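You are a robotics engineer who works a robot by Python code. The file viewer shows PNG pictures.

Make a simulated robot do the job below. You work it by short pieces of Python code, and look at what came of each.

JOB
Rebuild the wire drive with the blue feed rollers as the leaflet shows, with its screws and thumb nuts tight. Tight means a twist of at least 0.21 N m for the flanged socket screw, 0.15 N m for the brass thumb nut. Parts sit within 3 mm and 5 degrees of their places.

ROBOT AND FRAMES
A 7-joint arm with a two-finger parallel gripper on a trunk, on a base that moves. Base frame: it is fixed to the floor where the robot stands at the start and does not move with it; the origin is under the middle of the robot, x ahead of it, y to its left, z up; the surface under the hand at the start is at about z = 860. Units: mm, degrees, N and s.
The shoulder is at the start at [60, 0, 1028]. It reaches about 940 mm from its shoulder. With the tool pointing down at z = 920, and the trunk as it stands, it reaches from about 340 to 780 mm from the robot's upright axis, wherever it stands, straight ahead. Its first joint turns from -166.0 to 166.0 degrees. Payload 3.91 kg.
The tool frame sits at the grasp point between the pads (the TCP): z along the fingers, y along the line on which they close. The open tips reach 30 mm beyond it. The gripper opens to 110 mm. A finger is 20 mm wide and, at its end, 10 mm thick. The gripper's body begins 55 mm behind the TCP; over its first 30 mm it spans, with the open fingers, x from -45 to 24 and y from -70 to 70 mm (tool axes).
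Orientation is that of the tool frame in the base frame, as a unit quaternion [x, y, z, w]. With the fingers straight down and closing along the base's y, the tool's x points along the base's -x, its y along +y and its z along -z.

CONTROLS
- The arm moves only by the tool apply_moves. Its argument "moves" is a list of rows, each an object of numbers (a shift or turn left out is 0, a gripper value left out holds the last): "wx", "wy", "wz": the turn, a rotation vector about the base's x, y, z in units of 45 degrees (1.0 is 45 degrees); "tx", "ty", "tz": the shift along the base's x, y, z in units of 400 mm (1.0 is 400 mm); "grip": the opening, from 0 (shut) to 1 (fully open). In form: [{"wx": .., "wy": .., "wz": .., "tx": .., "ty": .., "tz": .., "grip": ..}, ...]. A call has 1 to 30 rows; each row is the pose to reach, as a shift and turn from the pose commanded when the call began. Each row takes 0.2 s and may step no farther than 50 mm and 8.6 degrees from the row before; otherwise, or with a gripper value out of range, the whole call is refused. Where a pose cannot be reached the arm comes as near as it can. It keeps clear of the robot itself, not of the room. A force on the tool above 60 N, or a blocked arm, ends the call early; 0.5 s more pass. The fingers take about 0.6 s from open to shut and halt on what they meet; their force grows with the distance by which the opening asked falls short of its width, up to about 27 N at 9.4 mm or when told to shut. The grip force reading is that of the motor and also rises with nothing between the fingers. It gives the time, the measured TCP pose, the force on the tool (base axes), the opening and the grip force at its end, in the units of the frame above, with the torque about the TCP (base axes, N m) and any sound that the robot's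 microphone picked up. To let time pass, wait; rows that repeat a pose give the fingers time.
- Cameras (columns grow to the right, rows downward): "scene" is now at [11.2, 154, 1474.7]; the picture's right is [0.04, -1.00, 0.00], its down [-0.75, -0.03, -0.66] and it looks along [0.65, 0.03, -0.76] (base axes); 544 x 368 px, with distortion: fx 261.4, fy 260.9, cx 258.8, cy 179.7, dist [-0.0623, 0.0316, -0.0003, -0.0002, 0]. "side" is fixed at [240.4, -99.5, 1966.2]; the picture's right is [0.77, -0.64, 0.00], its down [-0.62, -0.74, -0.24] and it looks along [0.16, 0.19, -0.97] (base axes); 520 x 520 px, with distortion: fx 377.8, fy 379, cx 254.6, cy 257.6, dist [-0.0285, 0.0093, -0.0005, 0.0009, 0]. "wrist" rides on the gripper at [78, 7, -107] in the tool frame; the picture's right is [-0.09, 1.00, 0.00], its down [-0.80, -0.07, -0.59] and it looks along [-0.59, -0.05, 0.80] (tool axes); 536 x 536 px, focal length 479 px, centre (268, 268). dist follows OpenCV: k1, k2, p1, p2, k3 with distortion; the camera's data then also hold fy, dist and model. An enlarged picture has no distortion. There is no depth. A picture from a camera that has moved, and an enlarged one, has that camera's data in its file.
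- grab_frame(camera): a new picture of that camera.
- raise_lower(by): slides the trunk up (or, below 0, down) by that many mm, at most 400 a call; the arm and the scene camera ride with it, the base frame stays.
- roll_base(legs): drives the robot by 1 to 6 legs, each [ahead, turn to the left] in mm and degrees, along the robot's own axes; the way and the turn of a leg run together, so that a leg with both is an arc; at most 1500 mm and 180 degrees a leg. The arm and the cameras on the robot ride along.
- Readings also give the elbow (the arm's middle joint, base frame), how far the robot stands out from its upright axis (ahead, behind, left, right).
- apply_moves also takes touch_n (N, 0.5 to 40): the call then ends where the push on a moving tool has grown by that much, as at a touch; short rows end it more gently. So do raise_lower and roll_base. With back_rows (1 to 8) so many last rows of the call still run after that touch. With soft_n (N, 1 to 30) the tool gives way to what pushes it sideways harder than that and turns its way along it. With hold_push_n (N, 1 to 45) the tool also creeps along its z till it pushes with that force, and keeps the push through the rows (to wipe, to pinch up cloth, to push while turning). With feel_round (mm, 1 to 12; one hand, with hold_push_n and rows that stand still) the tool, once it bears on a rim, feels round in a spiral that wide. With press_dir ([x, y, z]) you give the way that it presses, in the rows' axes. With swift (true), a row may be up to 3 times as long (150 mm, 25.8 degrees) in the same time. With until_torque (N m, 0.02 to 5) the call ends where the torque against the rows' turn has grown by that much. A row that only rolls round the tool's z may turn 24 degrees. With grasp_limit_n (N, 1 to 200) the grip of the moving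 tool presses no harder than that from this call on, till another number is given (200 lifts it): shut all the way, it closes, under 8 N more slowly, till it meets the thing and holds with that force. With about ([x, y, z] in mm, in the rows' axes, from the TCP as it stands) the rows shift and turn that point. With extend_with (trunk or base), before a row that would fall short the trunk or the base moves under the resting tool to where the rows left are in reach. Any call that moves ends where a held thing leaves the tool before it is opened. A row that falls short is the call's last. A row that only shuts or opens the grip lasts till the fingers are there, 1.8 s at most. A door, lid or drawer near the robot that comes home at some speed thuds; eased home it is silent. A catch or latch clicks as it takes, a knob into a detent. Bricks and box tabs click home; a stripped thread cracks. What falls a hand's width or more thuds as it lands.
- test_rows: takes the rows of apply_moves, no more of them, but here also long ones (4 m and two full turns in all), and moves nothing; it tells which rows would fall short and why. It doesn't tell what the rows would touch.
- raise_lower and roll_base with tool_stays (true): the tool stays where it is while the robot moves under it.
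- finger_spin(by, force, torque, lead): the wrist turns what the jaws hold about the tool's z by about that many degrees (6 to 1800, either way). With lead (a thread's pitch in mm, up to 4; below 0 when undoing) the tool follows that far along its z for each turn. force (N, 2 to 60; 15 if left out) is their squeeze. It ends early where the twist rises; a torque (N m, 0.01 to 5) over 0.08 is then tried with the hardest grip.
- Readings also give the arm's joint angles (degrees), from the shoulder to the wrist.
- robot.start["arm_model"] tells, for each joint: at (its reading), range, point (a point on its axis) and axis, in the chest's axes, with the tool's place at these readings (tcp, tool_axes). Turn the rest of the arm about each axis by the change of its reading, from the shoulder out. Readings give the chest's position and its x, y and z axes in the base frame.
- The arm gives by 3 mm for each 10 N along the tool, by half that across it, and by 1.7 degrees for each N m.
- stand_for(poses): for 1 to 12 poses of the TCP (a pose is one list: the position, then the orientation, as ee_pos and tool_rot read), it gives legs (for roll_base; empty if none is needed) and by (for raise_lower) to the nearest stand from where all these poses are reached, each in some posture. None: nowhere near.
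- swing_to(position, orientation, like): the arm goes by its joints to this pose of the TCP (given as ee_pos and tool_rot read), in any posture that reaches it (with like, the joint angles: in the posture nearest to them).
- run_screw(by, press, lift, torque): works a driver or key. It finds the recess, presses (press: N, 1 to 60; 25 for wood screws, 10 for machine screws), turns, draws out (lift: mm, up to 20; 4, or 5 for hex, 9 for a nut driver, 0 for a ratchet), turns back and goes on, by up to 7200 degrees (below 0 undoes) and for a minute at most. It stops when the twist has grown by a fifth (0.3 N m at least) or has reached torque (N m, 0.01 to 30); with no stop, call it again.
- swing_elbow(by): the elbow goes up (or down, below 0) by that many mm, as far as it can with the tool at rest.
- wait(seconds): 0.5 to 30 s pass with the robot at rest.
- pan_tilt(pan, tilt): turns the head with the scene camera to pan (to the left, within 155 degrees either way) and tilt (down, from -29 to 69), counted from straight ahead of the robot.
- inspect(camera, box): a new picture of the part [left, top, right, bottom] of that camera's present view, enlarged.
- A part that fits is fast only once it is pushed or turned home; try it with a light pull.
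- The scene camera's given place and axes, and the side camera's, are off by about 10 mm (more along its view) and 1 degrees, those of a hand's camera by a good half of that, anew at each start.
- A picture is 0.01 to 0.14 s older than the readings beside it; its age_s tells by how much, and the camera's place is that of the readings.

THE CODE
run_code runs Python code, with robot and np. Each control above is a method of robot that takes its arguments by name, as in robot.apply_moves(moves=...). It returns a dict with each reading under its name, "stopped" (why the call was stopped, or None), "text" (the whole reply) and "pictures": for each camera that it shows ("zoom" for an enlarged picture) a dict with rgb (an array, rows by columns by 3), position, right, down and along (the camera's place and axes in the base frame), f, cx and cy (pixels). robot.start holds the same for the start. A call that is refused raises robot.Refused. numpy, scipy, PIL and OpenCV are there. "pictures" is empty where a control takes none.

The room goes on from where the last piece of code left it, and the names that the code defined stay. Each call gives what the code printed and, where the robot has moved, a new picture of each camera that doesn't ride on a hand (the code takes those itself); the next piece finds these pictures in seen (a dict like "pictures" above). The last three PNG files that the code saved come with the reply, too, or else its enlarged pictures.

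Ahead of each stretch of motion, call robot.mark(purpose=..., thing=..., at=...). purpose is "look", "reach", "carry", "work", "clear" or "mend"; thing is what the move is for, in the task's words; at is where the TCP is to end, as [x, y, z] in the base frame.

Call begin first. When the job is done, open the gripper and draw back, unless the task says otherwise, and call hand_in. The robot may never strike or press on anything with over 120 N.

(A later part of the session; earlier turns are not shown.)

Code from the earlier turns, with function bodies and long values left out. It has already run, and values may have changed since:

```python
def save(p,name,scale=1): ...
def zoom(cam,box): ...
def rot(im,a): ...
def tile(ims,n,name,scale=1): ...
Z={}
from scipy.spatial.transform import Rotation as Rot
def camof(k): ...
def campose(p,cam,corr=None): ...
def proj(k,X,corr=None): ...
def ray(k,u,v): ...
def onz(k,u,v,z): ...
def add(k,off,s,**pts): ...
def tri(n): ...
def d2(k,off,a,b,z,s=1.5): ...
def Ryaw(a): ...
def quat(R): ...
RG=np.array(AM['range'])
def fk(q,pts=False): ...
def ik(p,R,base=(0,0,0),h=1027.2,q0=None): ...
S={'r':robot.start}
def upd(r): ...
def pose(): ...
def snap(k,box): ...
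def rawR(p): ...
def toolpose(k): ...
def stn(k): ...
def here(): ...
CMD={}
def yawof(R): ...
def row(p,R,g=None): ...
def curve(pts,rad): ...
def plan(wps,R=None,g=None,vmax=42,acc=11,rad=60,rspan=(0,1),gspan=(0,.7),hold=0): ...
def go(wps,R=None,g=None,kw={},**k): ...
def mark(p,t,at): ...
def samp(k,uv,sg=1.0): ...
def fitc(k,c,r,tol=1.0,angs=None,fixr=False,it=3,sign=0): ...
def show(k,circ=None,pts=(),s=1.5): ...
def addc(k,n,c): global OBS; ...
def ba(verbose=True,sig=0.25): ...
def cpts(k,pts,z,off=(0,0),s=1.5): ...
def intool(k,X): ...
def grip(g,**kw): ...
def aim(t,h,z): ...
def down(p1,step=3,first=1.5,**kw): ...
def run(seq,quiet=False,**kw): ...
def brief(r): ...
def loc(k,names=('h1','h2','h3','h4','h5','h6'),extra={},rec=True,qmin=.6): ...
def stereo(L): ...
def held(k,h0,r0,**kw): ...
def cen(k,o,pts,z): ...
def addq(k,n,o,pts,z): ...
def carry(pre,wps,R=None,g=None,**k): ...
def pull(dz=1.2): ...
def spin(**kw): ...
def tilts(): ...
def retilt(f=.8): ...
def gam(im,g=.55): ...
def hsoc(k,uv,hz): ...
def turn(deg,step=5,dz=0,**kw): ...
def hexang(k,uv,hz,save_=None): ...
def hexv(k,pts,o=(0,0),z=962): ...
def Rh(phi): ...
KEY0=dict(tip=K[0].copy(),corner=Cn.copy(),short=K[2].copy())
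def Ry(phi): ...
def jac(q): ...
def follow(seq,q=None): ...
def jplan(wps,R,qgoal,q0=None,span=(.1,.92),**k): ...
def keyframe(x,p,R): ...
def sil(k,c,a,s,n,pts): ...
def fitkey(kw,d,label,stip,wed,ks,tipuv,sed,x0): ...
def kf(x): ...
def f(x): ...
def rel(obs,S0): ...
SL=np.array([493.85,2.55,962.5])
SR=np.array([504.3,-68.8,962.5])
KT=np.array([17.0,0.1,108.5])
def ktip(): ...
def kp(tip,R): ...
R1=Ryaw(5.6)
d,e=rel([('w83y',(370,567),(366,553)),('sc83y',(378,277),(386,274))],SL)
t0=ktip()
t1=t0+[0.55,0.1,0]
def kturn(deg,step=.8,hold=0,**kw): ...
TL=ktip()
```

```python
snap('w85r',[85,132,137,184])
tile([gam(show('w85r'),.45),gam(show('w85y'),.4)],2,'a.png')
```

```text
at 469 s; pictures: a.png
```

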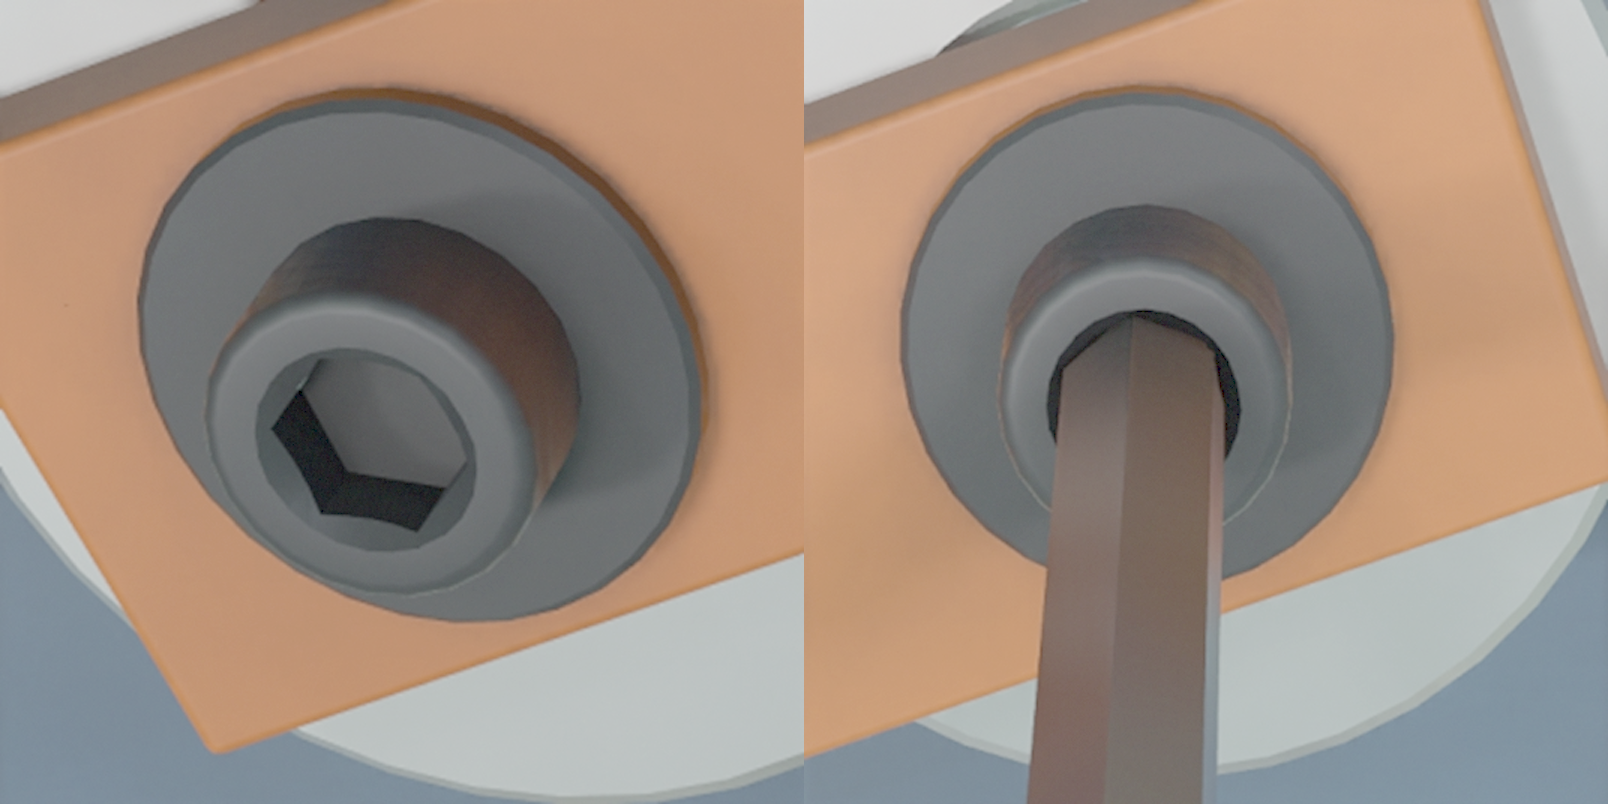

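```python
hexv('w85r',[(272,430),(322,513),(417,531),(466,462)],z=962); hexv('w85r',[(301,390),(349,472),(445,490)],z=959)
dRL=onz('w85r',366/1.5,449/1.5,962.5)-onz('w85y',340/1.5,403/1.5,962.5); print(dRL,SR-SL)
y0=yawof(CMD['R']); R2=Ryaw(7.0)
TR=TL+(SR-SL)
mark('carry','hex key to the right flanged socket screw',kp(TR+[0,0,8],R2)[0])
seq=[kp(TL,Ryaw(y0+2)),kp(TL+[0,0,.3],Ryaw(y0+4)),kp(TL+[0,0,2],Ryaw(y0+4.5)),kp(TL+[0,0,5],Ryaw(y0+4.5)),kp(TL+[0,0,10],Ryaw(y0+4.5))]
r=run(seq)
snap('w86y',[215,65,305,155]); snap('w86b',[0,0,536,536])
tile([gam(show('w86y'),.45),gam(show('w86b'),.6)],2,'a.png')
```

```text
w85r [8.97 7.   8.56] [2.87 2.84 2.95]
w85r [8.37 7.17] [2.84 2.91]
[ 10.72 -71.89   0.  ] [ 10.45 -71.35   0.  ]
t 470.0 | pos [ 510.86    2.54 1077.69] read [510.7, 4.2, 1076.7] cmd [ 511.28    2.99 1077.03] yaw -1.65 tilt [-0. -0.] F [0.0, 0.0, -0.2] T [0.01, -0.03, 0.01] w 3.9 gf 27.2
at 470 s; pictures: scene, side, a.png
```

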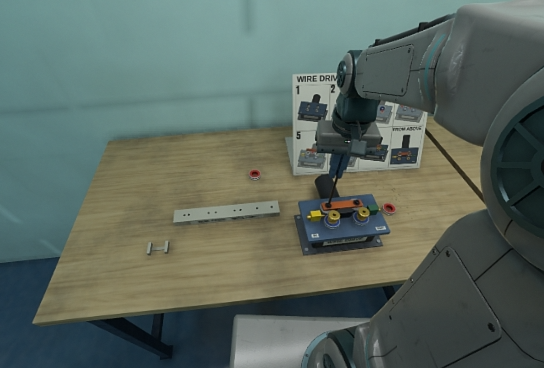

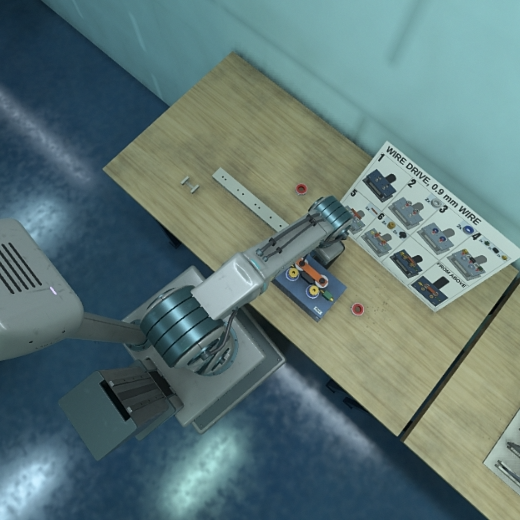

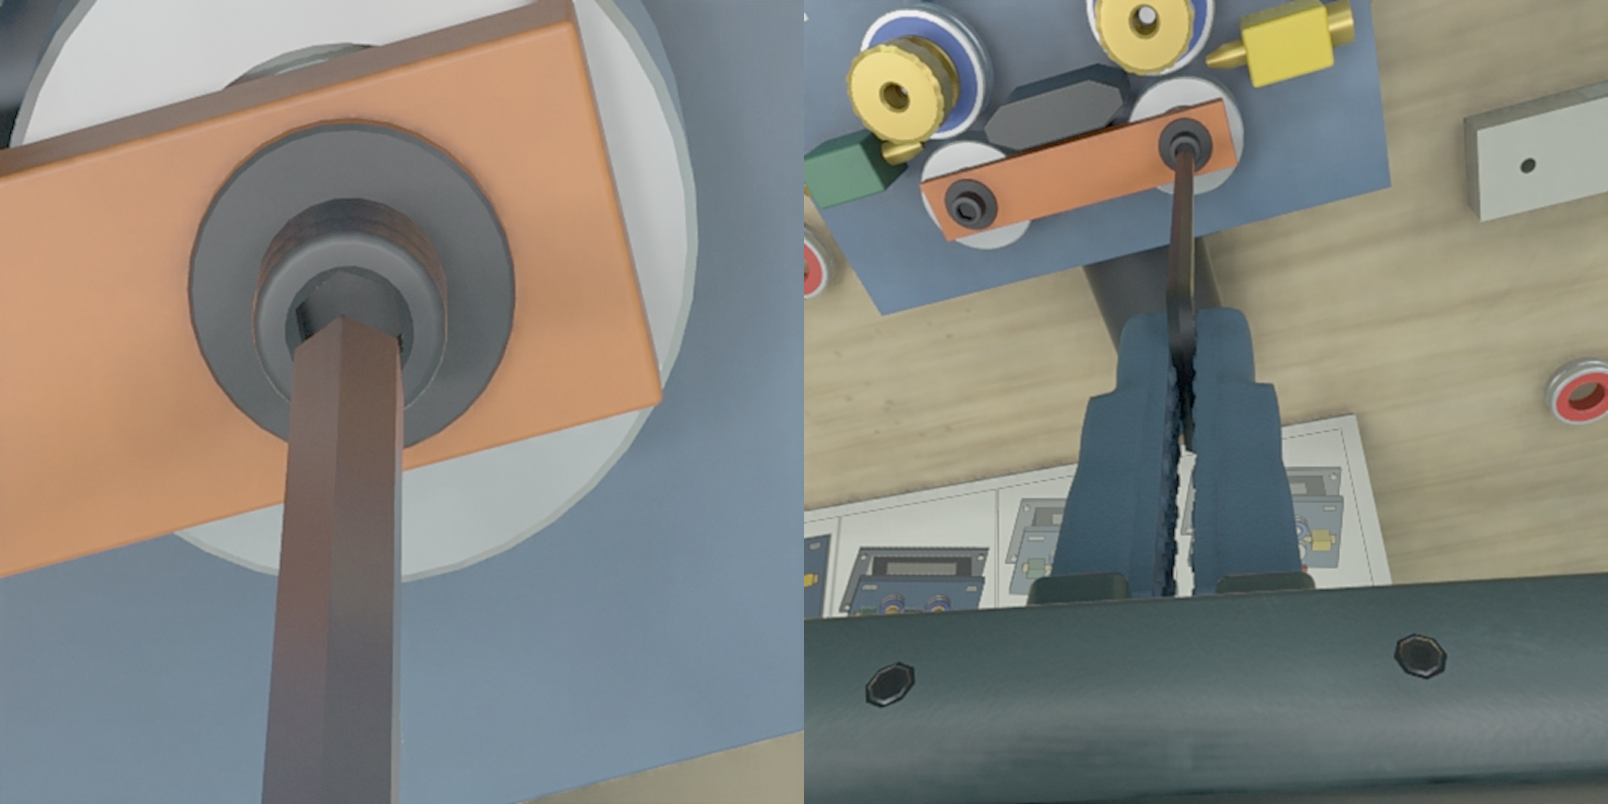

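```python
snap('w86z',[240,83,276,119])
R2=Ryaw(7.3)
pa=kp(TL+[0,0,17],CMD['R'])[0]; pb=kp(TR+[0,0,17],R2)[0]; pc=kp(TR+[0,0,6.3],R2)[0]
r=go([pa+[1,-6,0],pb,pc],R2,rad=10,rspan=(0,.8),acc=7)
snap('w87y',[240,83,276,119])
Z['scfull']=robot.grab_frame(camera='scene')['pictures']['scene']
snap('sc87y',[351,197,363,207])
tile([gam(show('w87y'),.5),gam(show('sc87y'),.5),gam(show('w86z'),.5)],2,'a.png')
```

```text
t 471.8 | pos [ 522.11  -65.63 1073.47] read [521.3, -66.1, 1073.2] cmd [ 521.62  -65.72 1073.33] yaw 7.31 tilt [-0.01 -0.28] F [-0.1, 1.2, -0.8] T [-0.01, -0.03, -0.01] w 3.9 gf 26.5
at 472 s; pictures: scene, side, a.png
```

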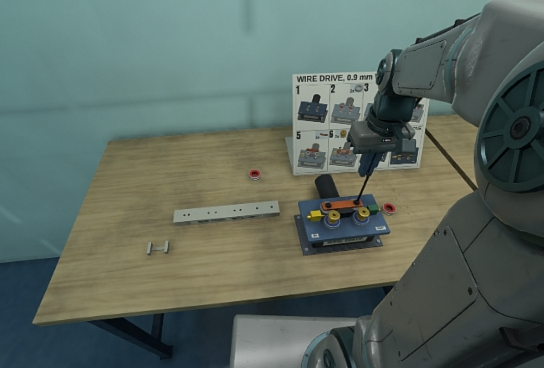

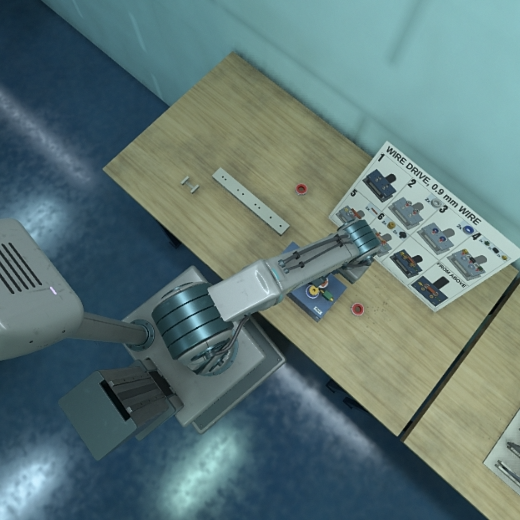

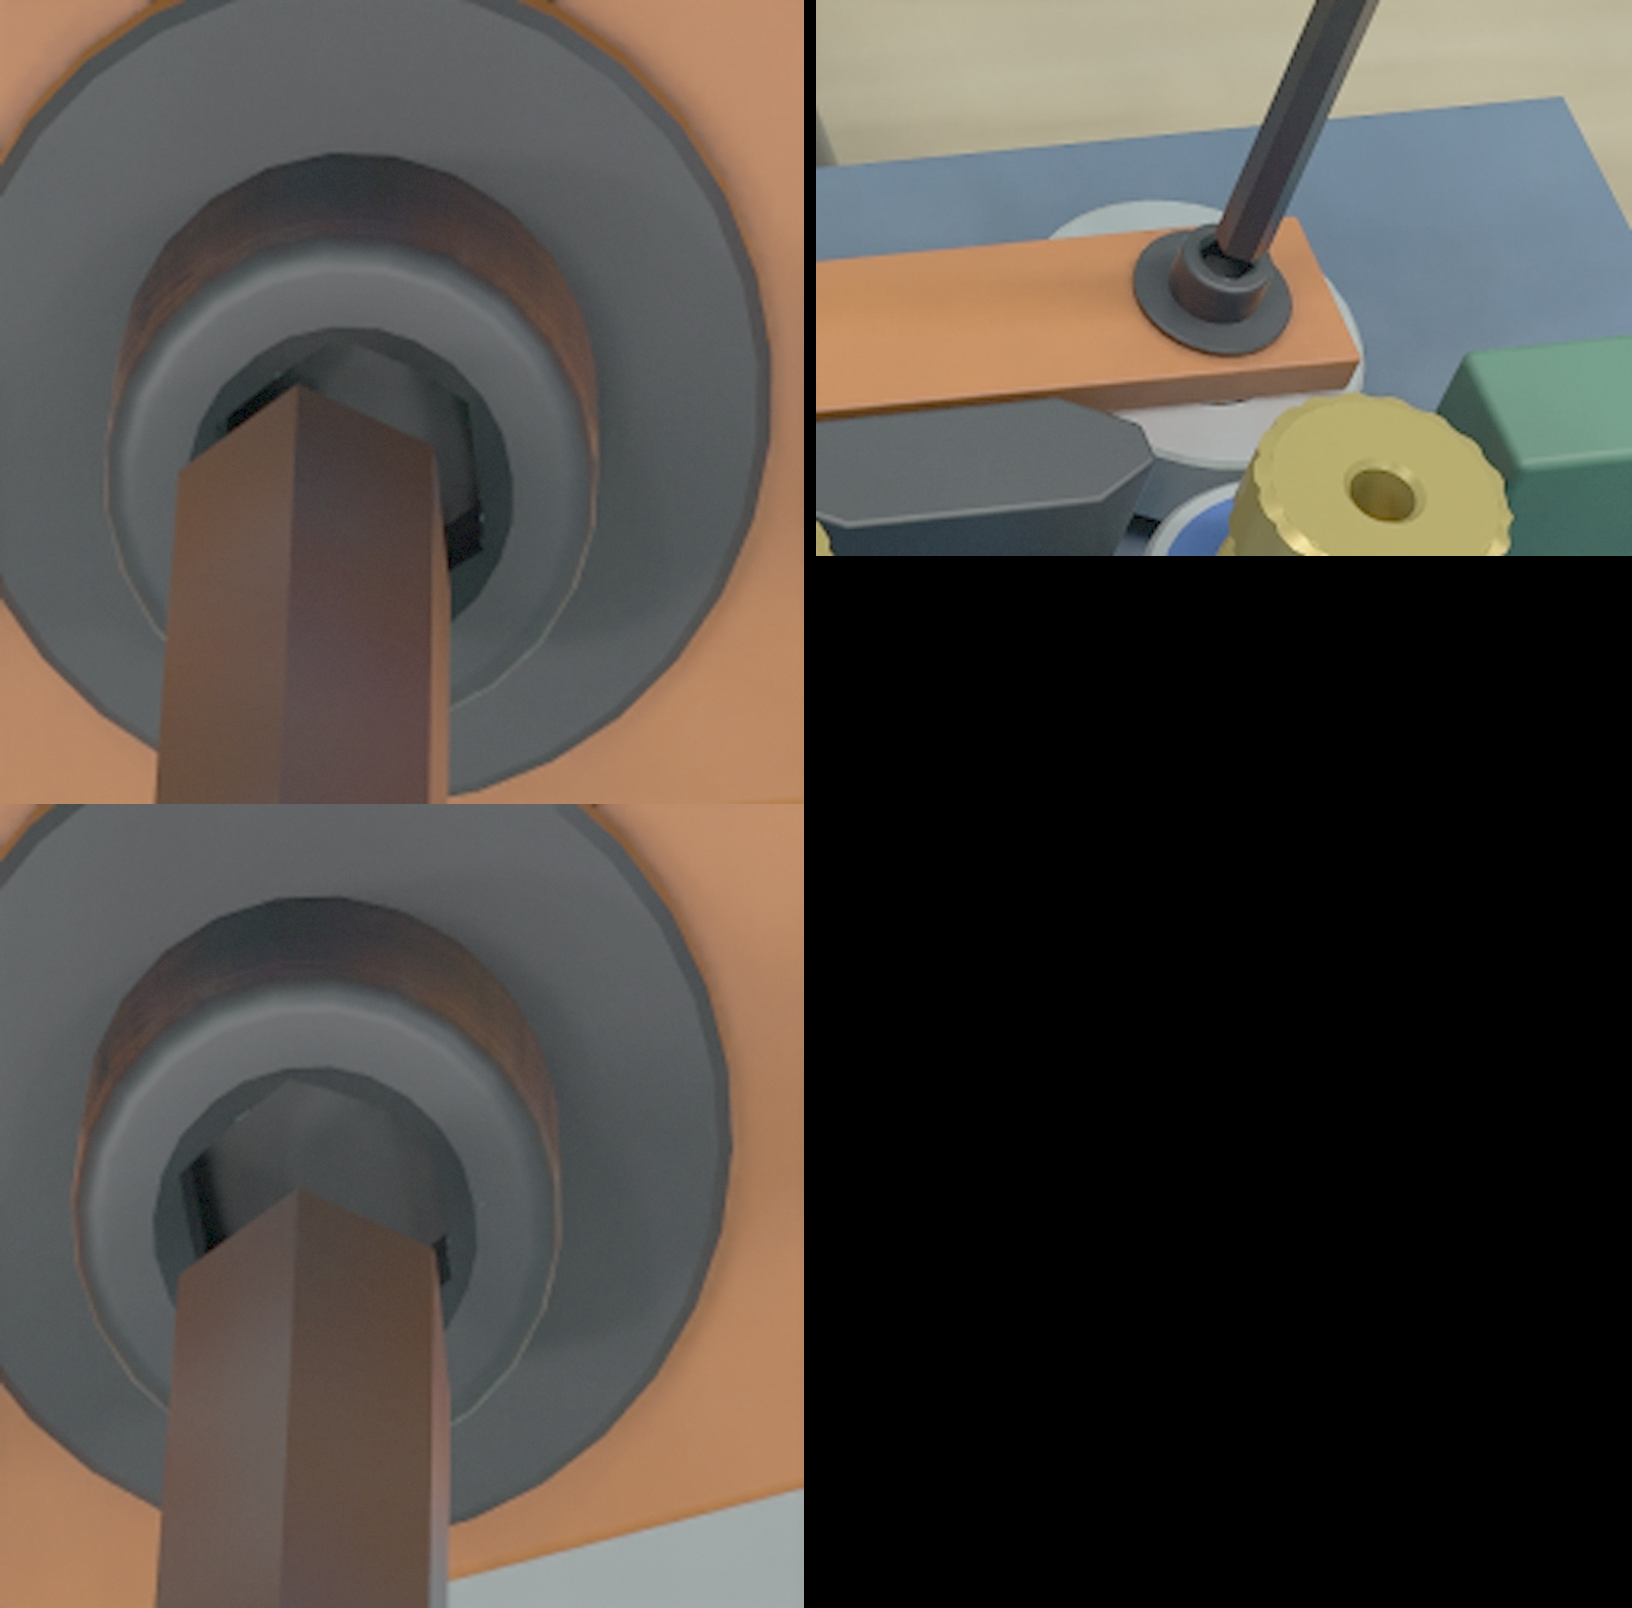

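```python
hexv('w86z',[(180,371),(290,274),(425,326),(451,476)],z=962)
hexv('w87y',[(180,472),(299,383),(433,447)],z=965.5); hexv('w87y',[(225,420),(342,340),(471,398),(483,550)],z=962)
obs=[('w87y',(352,487),(313,536)),('sc87y',(410,256),(428,240))]
print(rel(obs,SR))
for z in (2.5,3,3.5):
    for k,s,t in obs: print(z,k,onz(k,t[0]/1.5,t[1]/1.5,962.5+z)-onz(k,s[0]/1.5,s[1]/1.5,962.5))
```

```text
w86z [3.87 2.66 2.92] [2.98 2.91 3.06]
w87y [8.53 7.11] [2.94 2.9 ]
w87y [6.14 8.51 6.59] [2.84 2.8  3.03]
(array([-0.21, -0.83,  3.44]), np.float64(0.18436433544483927))
2.5 w87y [ 0.22 -0.71  2.5 ]
2.5 sc87y [ 0.36 -1.36  2.5 ]
3 w87y [ 0.06 -0.71  3.  ]
3 sc87y [-0.03 -1.14  3.  ]
3.5 w87y [-0.1 -0.7  3.5]
3.5 sc87y [-0.41 -0.92  3.5 ]
at 472 s; pictures: none, as the robot has not moved
```

```python
t0=ktip(); t1=t0+[0.05,0.75,0]
mark('work','hex key into the right flanged socket screw',kp(t1+[0,0,-6.5],R2)[0])
r=run([kp(t1+[0,0,-z],R2) for z in (0.8,1.9,2.9,3.8,4.6,5.4,6.2,7.0,7.8,8.6)],touch_n=3)
print(ktip())
snap('w88y',[228,78,290,140]); snap('sc88y',[351,197,363,207])
tile([gam(show('w88y'),.5),gam(show('sc88y'),.5)],2,'a.png')
```

```text
t 474.1 | pos [ 520.8   -65.45 1068.72] read [521.8, -63.8, 1067.5] cmd [ 521.67  -64.97 1068.11] yaw 7.36 tilt [-0.07  0.1 ] F [-0.5, 0.2, 0.8] T [0.0, -0.01, 0.0] w 3.9 gf 26.7
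   >> stopped in row 9: the force on the tool changed by as much as was asked; the commanded pose now lies on the row's line, as far along as the tool got
[504.79 -67.04 959.61]
at 474 s; pictures: scene, side, a.png
```

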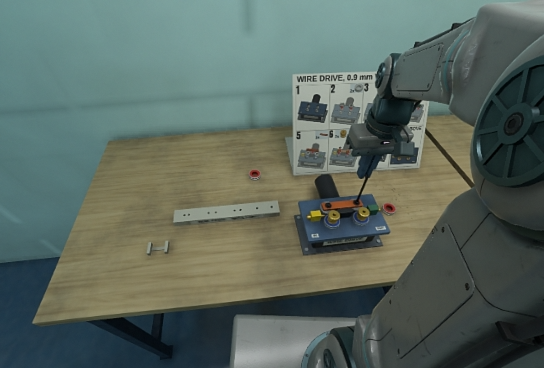

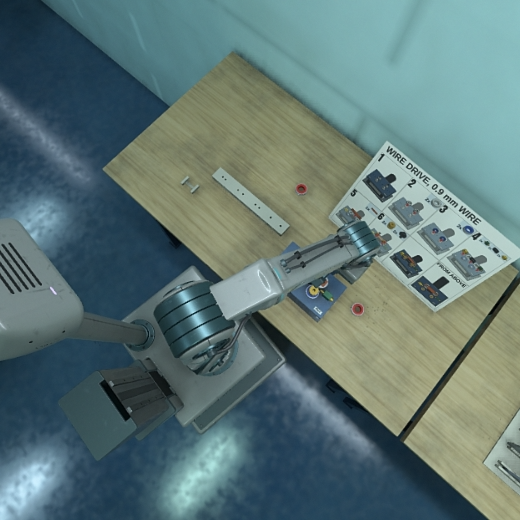

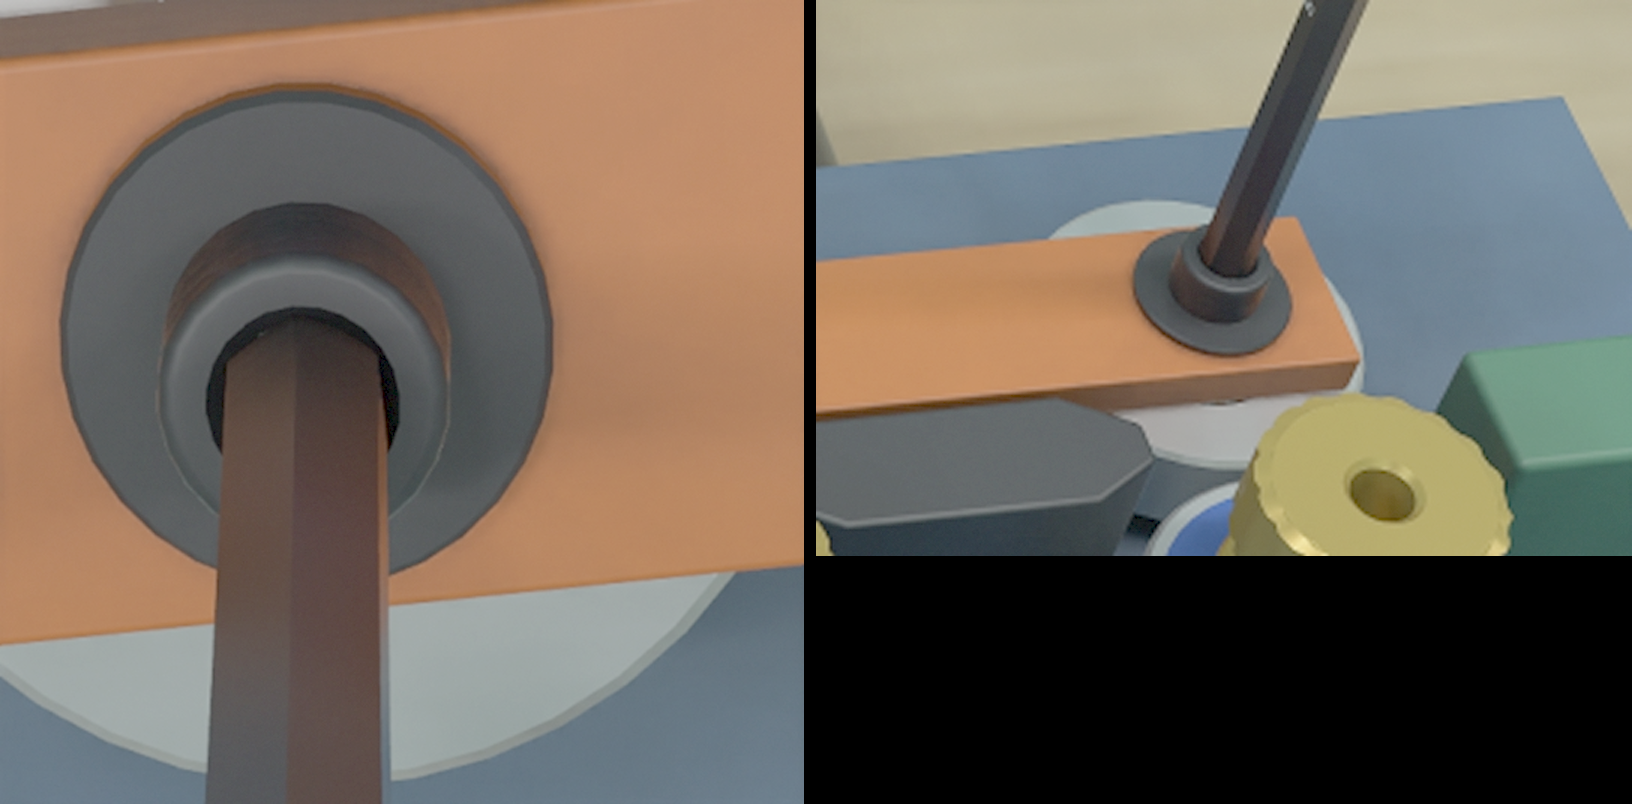

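```python
TR=ktip()
mark('work','tighten the right flanged socket screw with the hex key',CMD['p'])
r=kturn(-24,.8,until_torque=0.30)
snap('w89y',[228,78,290,140]); snap('sc89y',[351,197,363,207]); snap('w89b',[0,0,536,536])
tile([gam(show('w89y'),.5),gam(show('sc89y'),.5),gam(show('w89b'),.6)],2,'a.png',.8)
```

```text
t 479.1 | pos [ 522.87  -69.54 1067.82] read [521.3, -68.7, 1066.2] cmd [ 521.71  -68.66 1068.11] yaw -5.13 tilt [-0.06  0.01] F [0.6, -1.3, 0.2] T [-0.01, 0.03, 0.26] w 3.7 gf 26.9
   >> stopped in row 17: the torque grew by the amount asked; the commanded pose is now the measured one
at 479 s; pictures: scene, side, a.png
```

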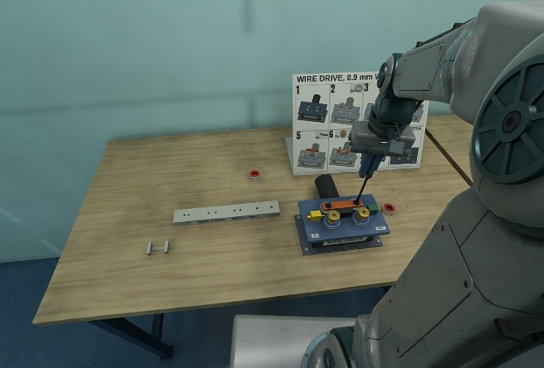

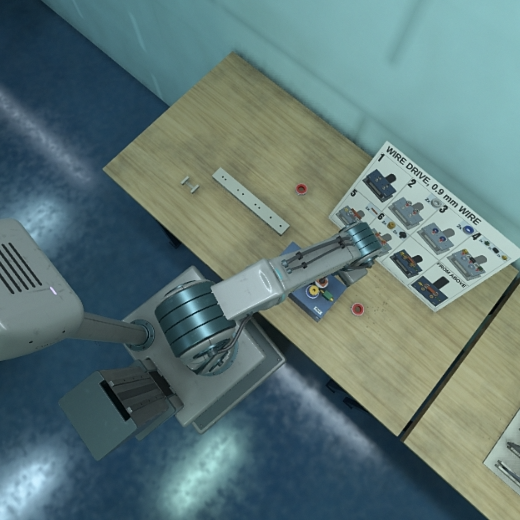

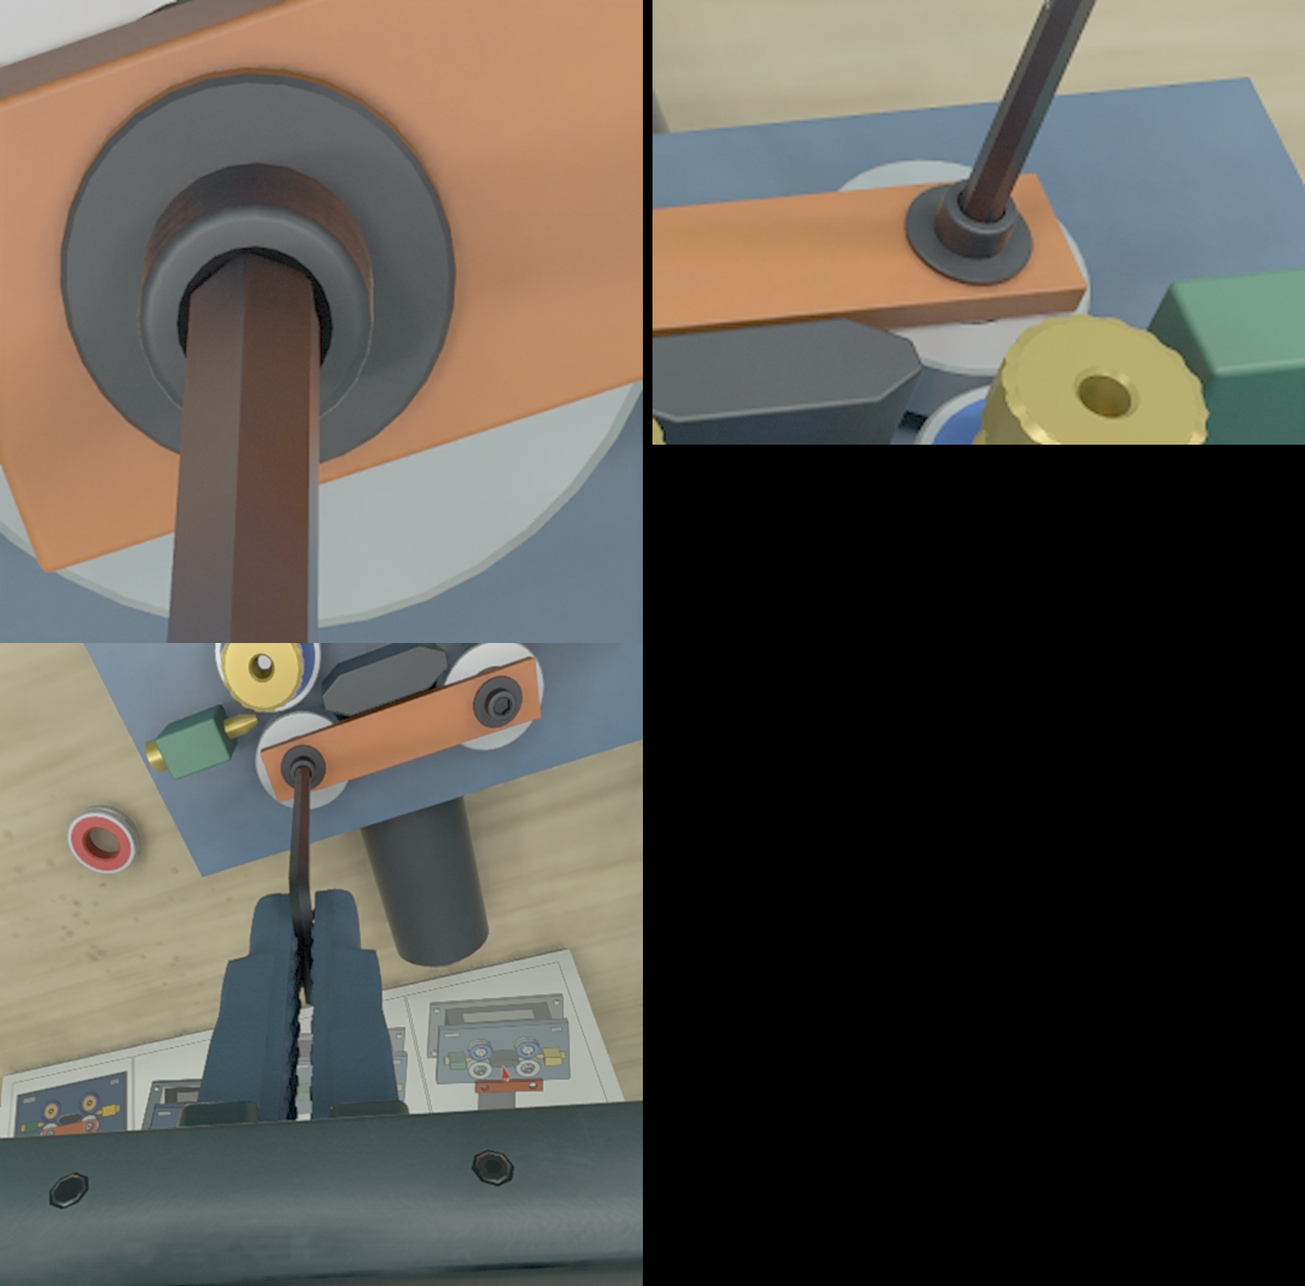

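```python
r=upd(robot.wait(seconds=0.5)); brief(r)
snap('sc90h',[330,90,440,190])
p,R=here()
pts=[p+R@np.array(v) for v in [(78,7,-107),(24,70,-55),(24,-70,-55),(-45,70,-55),(0,0,30),(100,30,-107),(100,-20,-107),(17,0,15.7)]]
tile([gam(show('sc90h',pts=pts),.6)],1,'a.png')
print(RG, S['r']['joint angles'])
AZ=-38.; U=np.array([np.cos(np.radians(AZ)),np.sin(np.radians(AZ)),0]); UP=np.array([0,0,1.])
def Rk(phi):
    f=np.radians(phi); z=np.sin(f)*U-np.cos(f)*UP; y=np.cos(f)*U+np.sin(f)*UP; return np.stack([np.cross(y,z),y,z],1)
print(yawof(Rk(0)))
T0=np.array([874,231,860.])
for phi in (35,20,5):
    pp=T0+[0,0,3]-Rk(35)@KT if phi==35 else np.array([790,275,895.])
    print(phi,pp,ik(pp,Rk(phi),(95.2,0,0),1026.5,[25,20,0,90,0,60,140]))
```

```text
t 479.6 | pos [ 522.87  -69.53 1067.83] read [521.3, -68.7, 1066.2] cmd [ 521.71  -68.66 1068.11] yaw -5.17 tilt [-0.05 -0.01] F [-0.7, -0.8, -0.4] T [-0.01, 0.05, 0.28] w 3.7 gf 26.9
   >> mean force: [-0.22, -0.75, 0.54]
[[-164.  164.]
 [ -84.  118.]
 [-147.  147.]
 [   2.  147.]
 [-164.  164.]
 [-115.  115.]
 [-172.  172.]] [-7.3, 1.7, -18.2, 117.1, 0.6, 61.4, -6.0]
-128.0
35 [814.43 255.97 951.82] (array([-36.51,  52.25, -12.68,  63.17, -27.58,  54.41, 172.  ]), np.float64(0.0010065807842512713))
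20 [790. 275. 895.] (array([-28.92,  54.94,  -0.28,  62.25, -21.83,  56.63, 167.88]), np.float64(8.972468525938813e-05))
5 [790. 275. 895.] (array([-24.59,  58.63,   0.38,  52.85,  -5.21,  66.32, 154.77]), np.float64(0.00013609984092365776))
at 480 s; pictures: scene, side, a.png
```

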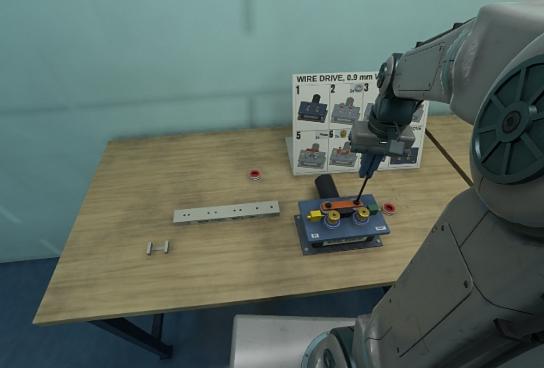

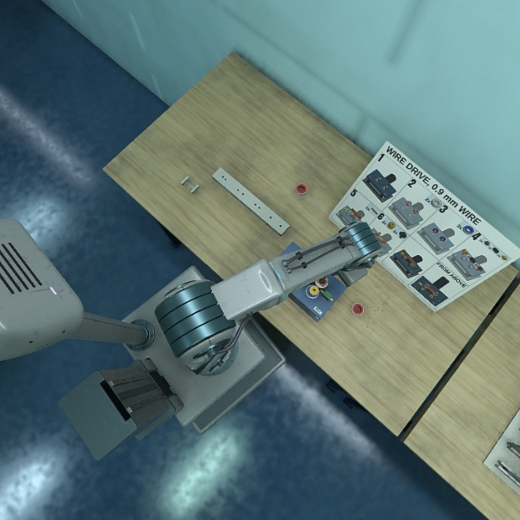

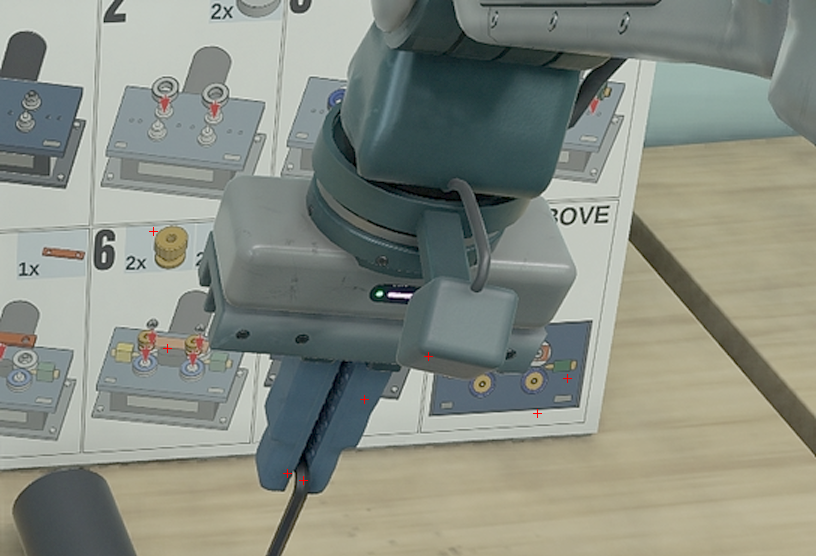

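```python
AZ=-33.; U=np.array([np.cos(np.radians(AZ)),np.sin(np.radians(AZ)),0])
T0=np.array([876,233,860.]); RK=Rk(22)
pe=kp(T0+[0,0,12],RK)[0]; print(pe)
y0=yawof(CMD['R'])
pre=[kp(TR,Ryaw(y0+2)),kp(TR+[0,0,.3],Ryaw(y0+4)),kp(TR+[0,0,2],Ryaw(y0+4.5)),kp(TR+[0,0,5],Ryaw(y0+4.5)),kp(TR+[0,0,10],Ryaw(y0+4.5))]
sv=dict(CMD); CMD['p'],CMD['R']=pre[-1][:2]
seq=pre+plan([CMD['p']+[0,0,45],[690,200,1085],pe+[-12,0,45],pe],RK,rad=45,rspan=(.04,.9),acc=9)
CMD.update(sv); print(len(seq))
print(robot.test_rows(moves=[row(*s) for s in seq])['text'])
wall=lambda X: (897+(355-X[1])*28/189)-X[0]
BP=[(100,23,-110),(100,-10,-110),(100,23,-145),(24,70,-55),(24,-70,-55),(-45,70,-55),(-45,-70,-55),KT]
q=None
for s in seq:
    q,E=follow([s],q); P=[s[0]+s[1]@np.array(b) for b in BP]
    print(s[0].round(0),'tip',P[-1].round(0),'wall',round(min(wall(X) for X in P)),'ymin',round(min(X[1] for X in P)),q,E[0])
```

```text
[832.58 240.93 972.56]
27
every row is in reach
[ 522.  -68. 1068.] tip [505. -67. 960.] wall 379 ymin -140 [ -7.   1. -18. 117.   0.  62.  -8.] [ 202.   -6. 1406.]
[ 522.  -67. 1068.] tip [505. -67. 960.] wall 381 ymin -138 [ -7.   1. -18. 117.   0.  62. -10.] [ 201.   -6. 1406.]
[ 522.  -67. 1070.] tip [505. -67. 962.] wall 382 ymin -138 [ -7.   1. -18. 117.   0.  62. -10.] [ 201.   -6. 1406.]
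[ 522.  -67. 1073.] tip [505. -67. 965.] wall 382 ymin -138 [ -7.   1. -18. 116.   0.  63. -10.] [ 199.   -6. 1406.]
[ 522.  -67. 1078.] tip [505. -67. 970.] wall 382 ymin -138 [ -7.   1. -18. 116.   0.  63. -10.] [ 198.   -6. 1406.]
[ 522.  -67. 1083.] tip [505. -67. 974.] wall 382 ymin -138 [ -7.   1. -18. 115.   0.  64. -10.] [ 196.   -7. 1406.]
[ 522.  -67. 1094.] tip [505. -67. 985.] wall 382 ymin -138 [ -7.  -0. -18. 114.  -0.  66. -10.] [ 192.   -7. 1407.]
[ 524.  -64. 1111.] tip [ 508.  -63. 1002.] wall 377 ymin -137 [ -8.  -1. -17. 112.   0.  68.  -6.] [ 186.   -7. 1407.]
[ 536.  -45. 1119.] tip [ 523.  -41. 1010.] wall 357 ymin -123 [ -9.  -1. -16. 110.   1.  68.   2.] [ 189.   -5. 1407.]
[ 552.  -19. 1116.] tip [ 543.  -12. 1007.] wall 332 ymin -101 [-11.   1. -14. 109.   2.  66.  14.] [ 198.   -2. 1406.]
[ 568.    6. 1113.] tip [ 563.   17. 1003.] wall 309 ymin -78 [-13.   2. -13. 108.   2.  64.  25.] [ 208.    3. 1405.]
[ 585.   32. 1109.] tip [ 584.   45. 1000.] wall 287 ymin -52 [-15.   4. -12. 107.   2.  62.  37.] [ 219.    9. 1403.]
[ 601.   58. 1105.] tip [605.  72. 996.] wall 266 ymin -25 [-17.   6. -11. 105.   1.  60.  48.] [ 232.   16. 1400.]
[ 617.   84. 1102.] tip [626.  98. 993.] wall 248 ymin 4 [-20.   9. -10. 103.   0.  58.  60.] [ 245.   25. 1397.]
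[ 633.  110. 1098.] tip [648. 124. 990.] wall 230 ymin 35 [-23.  11. -10. 101.  -1.  56.  72.] [ 259.   37. 1392.]
[ 650.  136. 1094.] tip [669. 149. 987.] wall 215 ymin 68 [-26.  14. -10.  98.  -3.  56.  84.] [ 274.   50. 1386.]
[ 666.  162. 1090.] tip [690. 174. 984.] wall 200 ymin 102 [-29.  17. -11.  94.  -5.  56.  96.] [ 289.   66. 1378.]
[ 685.  186. 1085.] tip [713. 196. 979.] wall 183 ymin 135 [-32.  21. -12.  89.  -6.  56. 106.] [ 306.   84. 1367.]
[ 708.  203. 1075.] tip [740. 210. 970.] wall 156 ymin 163 [-34.  26. -14.  84.  -6.  57. 116.] [ 326.  104. 1352.]
[ 734.  214. 1062.] tip [770. 218. 959.] wall 128 ymin 166 [-35.  31. -16.  79.  -6.  57. 124.] [ 348.  122. 1333.]
[ 760.  222. 1049.] tip [799. 222. 946.] wall 102 ymin 168 [-36.  37. -18.  72.  -5.  59. 132.] [ 370.  139. 1310.]
[ 787.  230. 1035.] tip [828. 226. 934.] wall 76 ymin 172 [-36.  43. -20.  65.  -4.  61. 139.] [ 393.  155. 1282.]
[ 810.  237. 1019.] tip [854. 229. 918.] wall 52 ymin 175 [-35.  49. -22.  57.  -2.  64. 146.] [ 415.  167. 1251.]
[ 824.  241. 1001.] tip [868. 233. 901.] wall 38 ymin 179 [-34.  52. -21.  53.  -1.  64. 146.] [ 429.  170. 1231.]
[829. 241. 985.] tip [873. 233. 885.] wall 33 ymin 179 [-34.  54. -21.  52.  -1.  63. 146.] [ 434.  171. 1223.]
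[832. 241. 976.] tip [875. 233. 875.] wall 30 ymin 179 [-34.  55. -21.  52.  -1.  62. 146.] [ 437.  172. 1218.]
[833. 241. 973.] tip [876. 233. 872.] wall 30 ymin 179 [-34.  55. -21.  52.  -1.  62. 146.] [ 438.  173. 1216.]
at 480 s; pictures: scene, side
```

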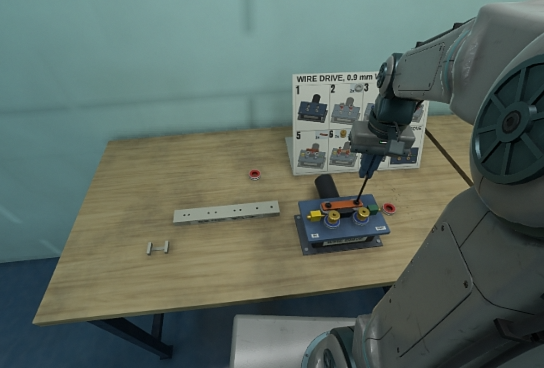

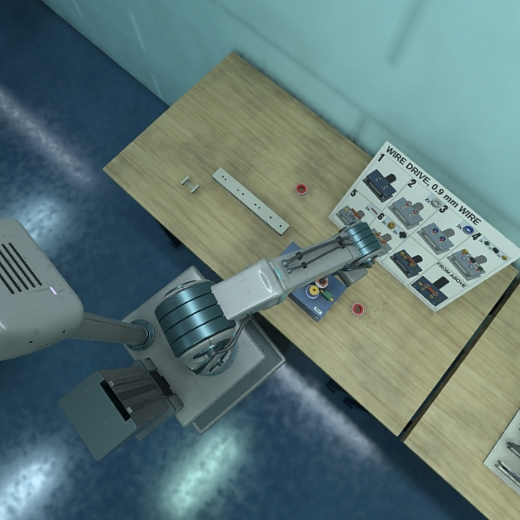

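```python
mark('carry','hex key back to its place on the table',pe)
r=run(seq); print(r['joint angles'],r['elbow'])
snap('w91b',[0,0,536,536])
Z['scfull']=robot.grab_frame(camera='scene')['pictures']['scene']; Z['sifull']=robot.grab_frame(camera='side')['pictures']['side']
u,v=proj('scfull',T0+[-30,10,40]); SB=[int(u-45),int(v-35),int(u+45),int(v+30)]; snap('sc91',SB)
u,v=proj('sifull',T0+[-30,10,40]); IB=[int(u-45),int(v-45),int(u+45),int(v+45)]; snap('si91',IB)
snap('sc91s',[351,197,363,207])
kp0=[KEY0[k] for k in KEY0]
tile([gam(show('w91b',pts=kp0),.7),gam(show('sc91',pts=kp0),.7),gam(show('si91',pts=kp0),.7),gam(show('sc91s'),.5)],2,'a.png',.9)
```

```text
t 485.3 | pos [831.19 238.19 971.74] read [832.2, 240.2, 971.3] cmd [832.58 240.93 972.56] yaw -122.78 tilt [ 18.12 -11.44] F [0.2, -0.5, -0.4] T [-0.01, 0.04, -0.01] w 3.9 gf 27.4
[-33.7, 54.8, -21.1, 52.9, -0.9, 61.4, 146.3] [439.6, 169.1, 1217.0]
at 485 s; pictures: scene, side, a.png
```

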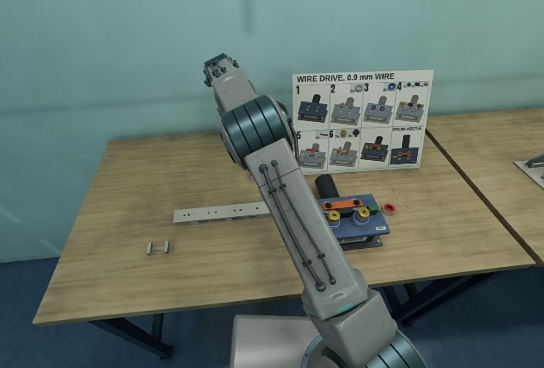

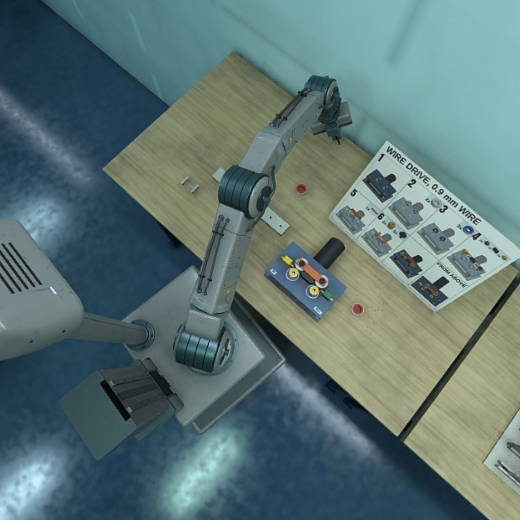

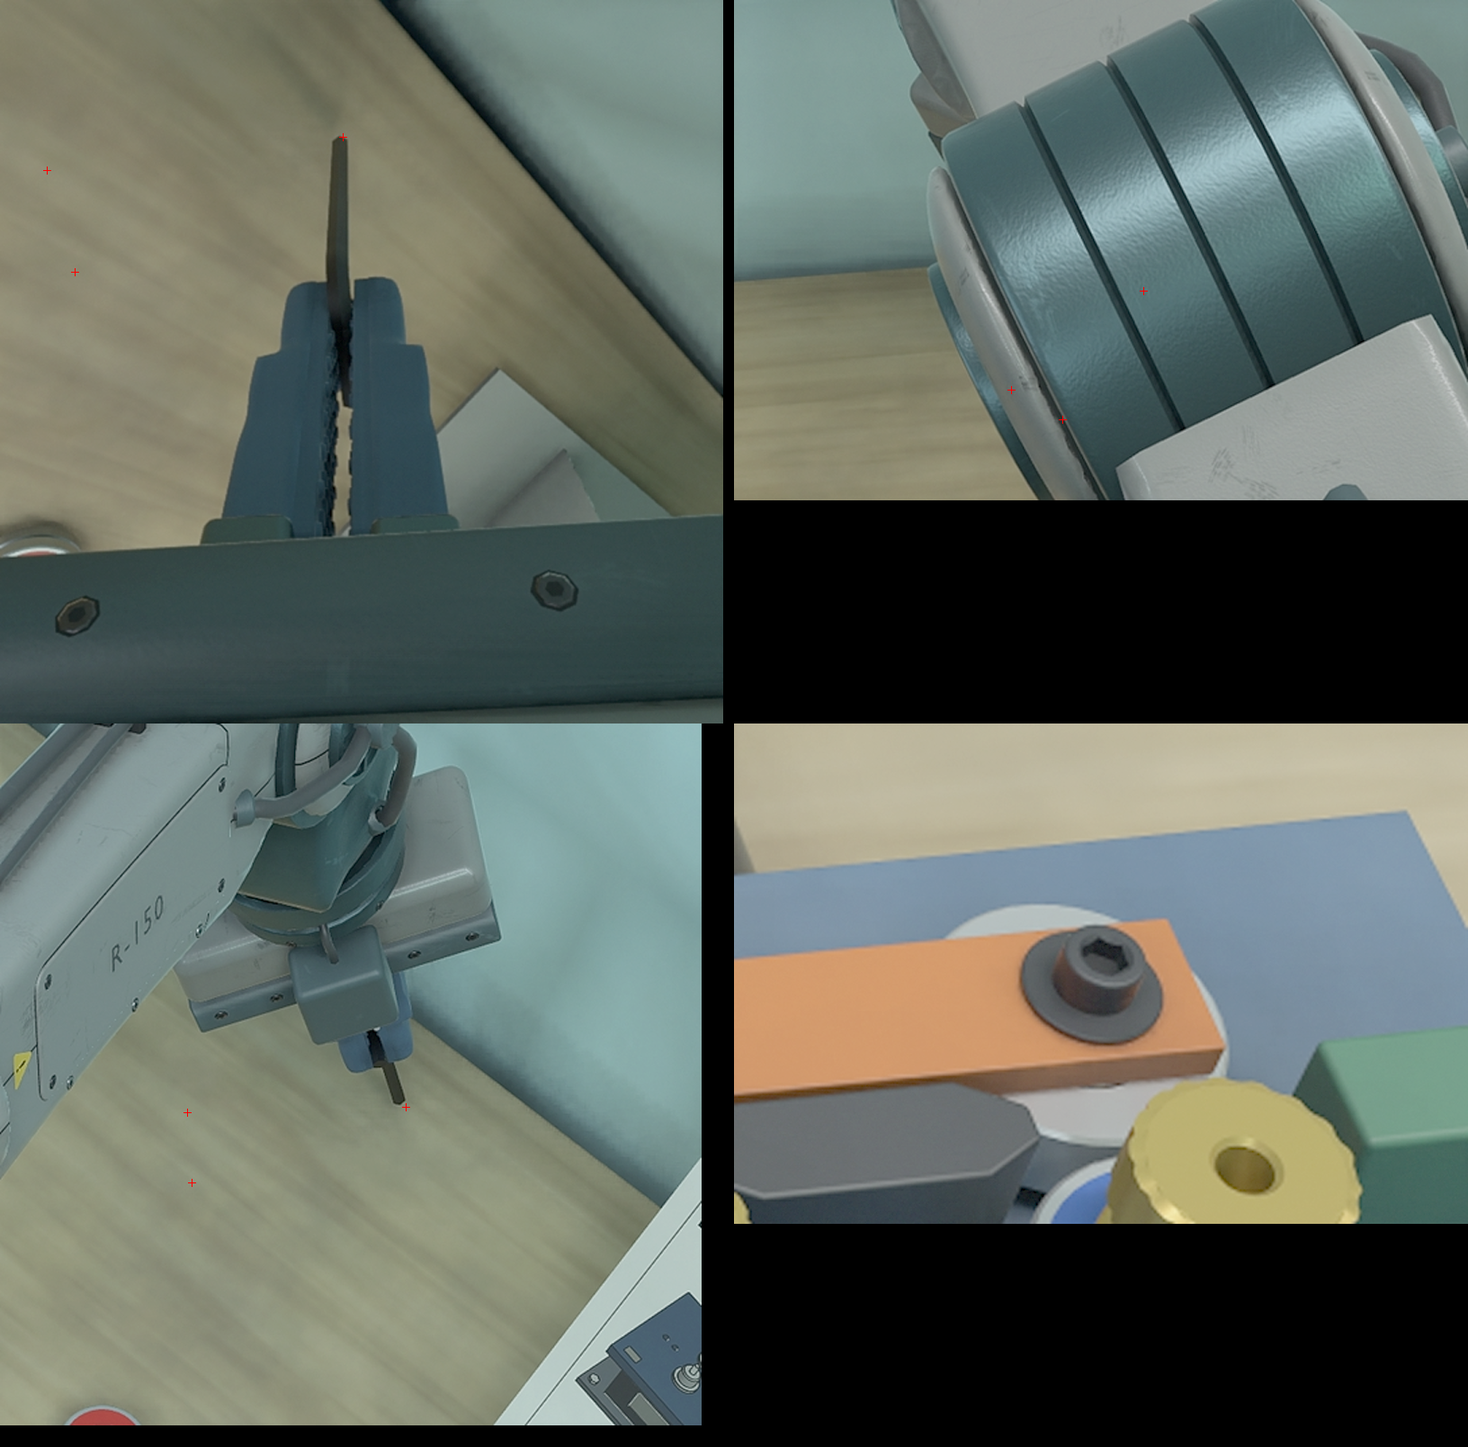

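```python
PV=np.array([17,0,15.7]); LK=93.
def arc(th):
    f=(th-22)/(78-22); Rr=Rk(22-14*f); t=np.radians(th)
    C=T0+UP*(2.5*np.sin(t)+1.0)+LK*(-np.sin(t)*U+np.cos(t)*UP)-U*5*f
    return (C-Rr@PV,Rr,None)
a0=arc(22)
seq=[(a0[0]+[0,0,5],RK,None),(a0[0]+[0,0,.5],RK,None)]+[arc(t) for t in np.linspace(25,72,14)]
print(arc(72)[0],arc(78)[0]); print(robot.test_rows(moves=[row(*s) for s in seq])['text'])
mark('carry','lay the hex key down on the table',arc(78)[0])
r=run(seq,touch_n=10,grasp_limit_n=10)
snap('w92b',[0,0,536,536]); snap('si92',IB)
tile([gam(show('w92b',pts=kp0),.7),gam(show('si92',pts=kp0),.7)],2,'a.png')
```

```text
[786.64 270.76 907.6 ] [784.42 272.2  898.33]
every row is in reach
t 489.3 | pos [785.14 270.78 905.06] read [786.6, 271.3, 905.4] cmd [786.64 270.76 907.6 ] yaw -122.74 tilt [ 8.03 -5.16] F [0.1, 0.3, 0.7] T [0.02, -0.07, 0.01] w 4.3 gf 10.7
at 489 s; pictures: scene, side, a.png
```

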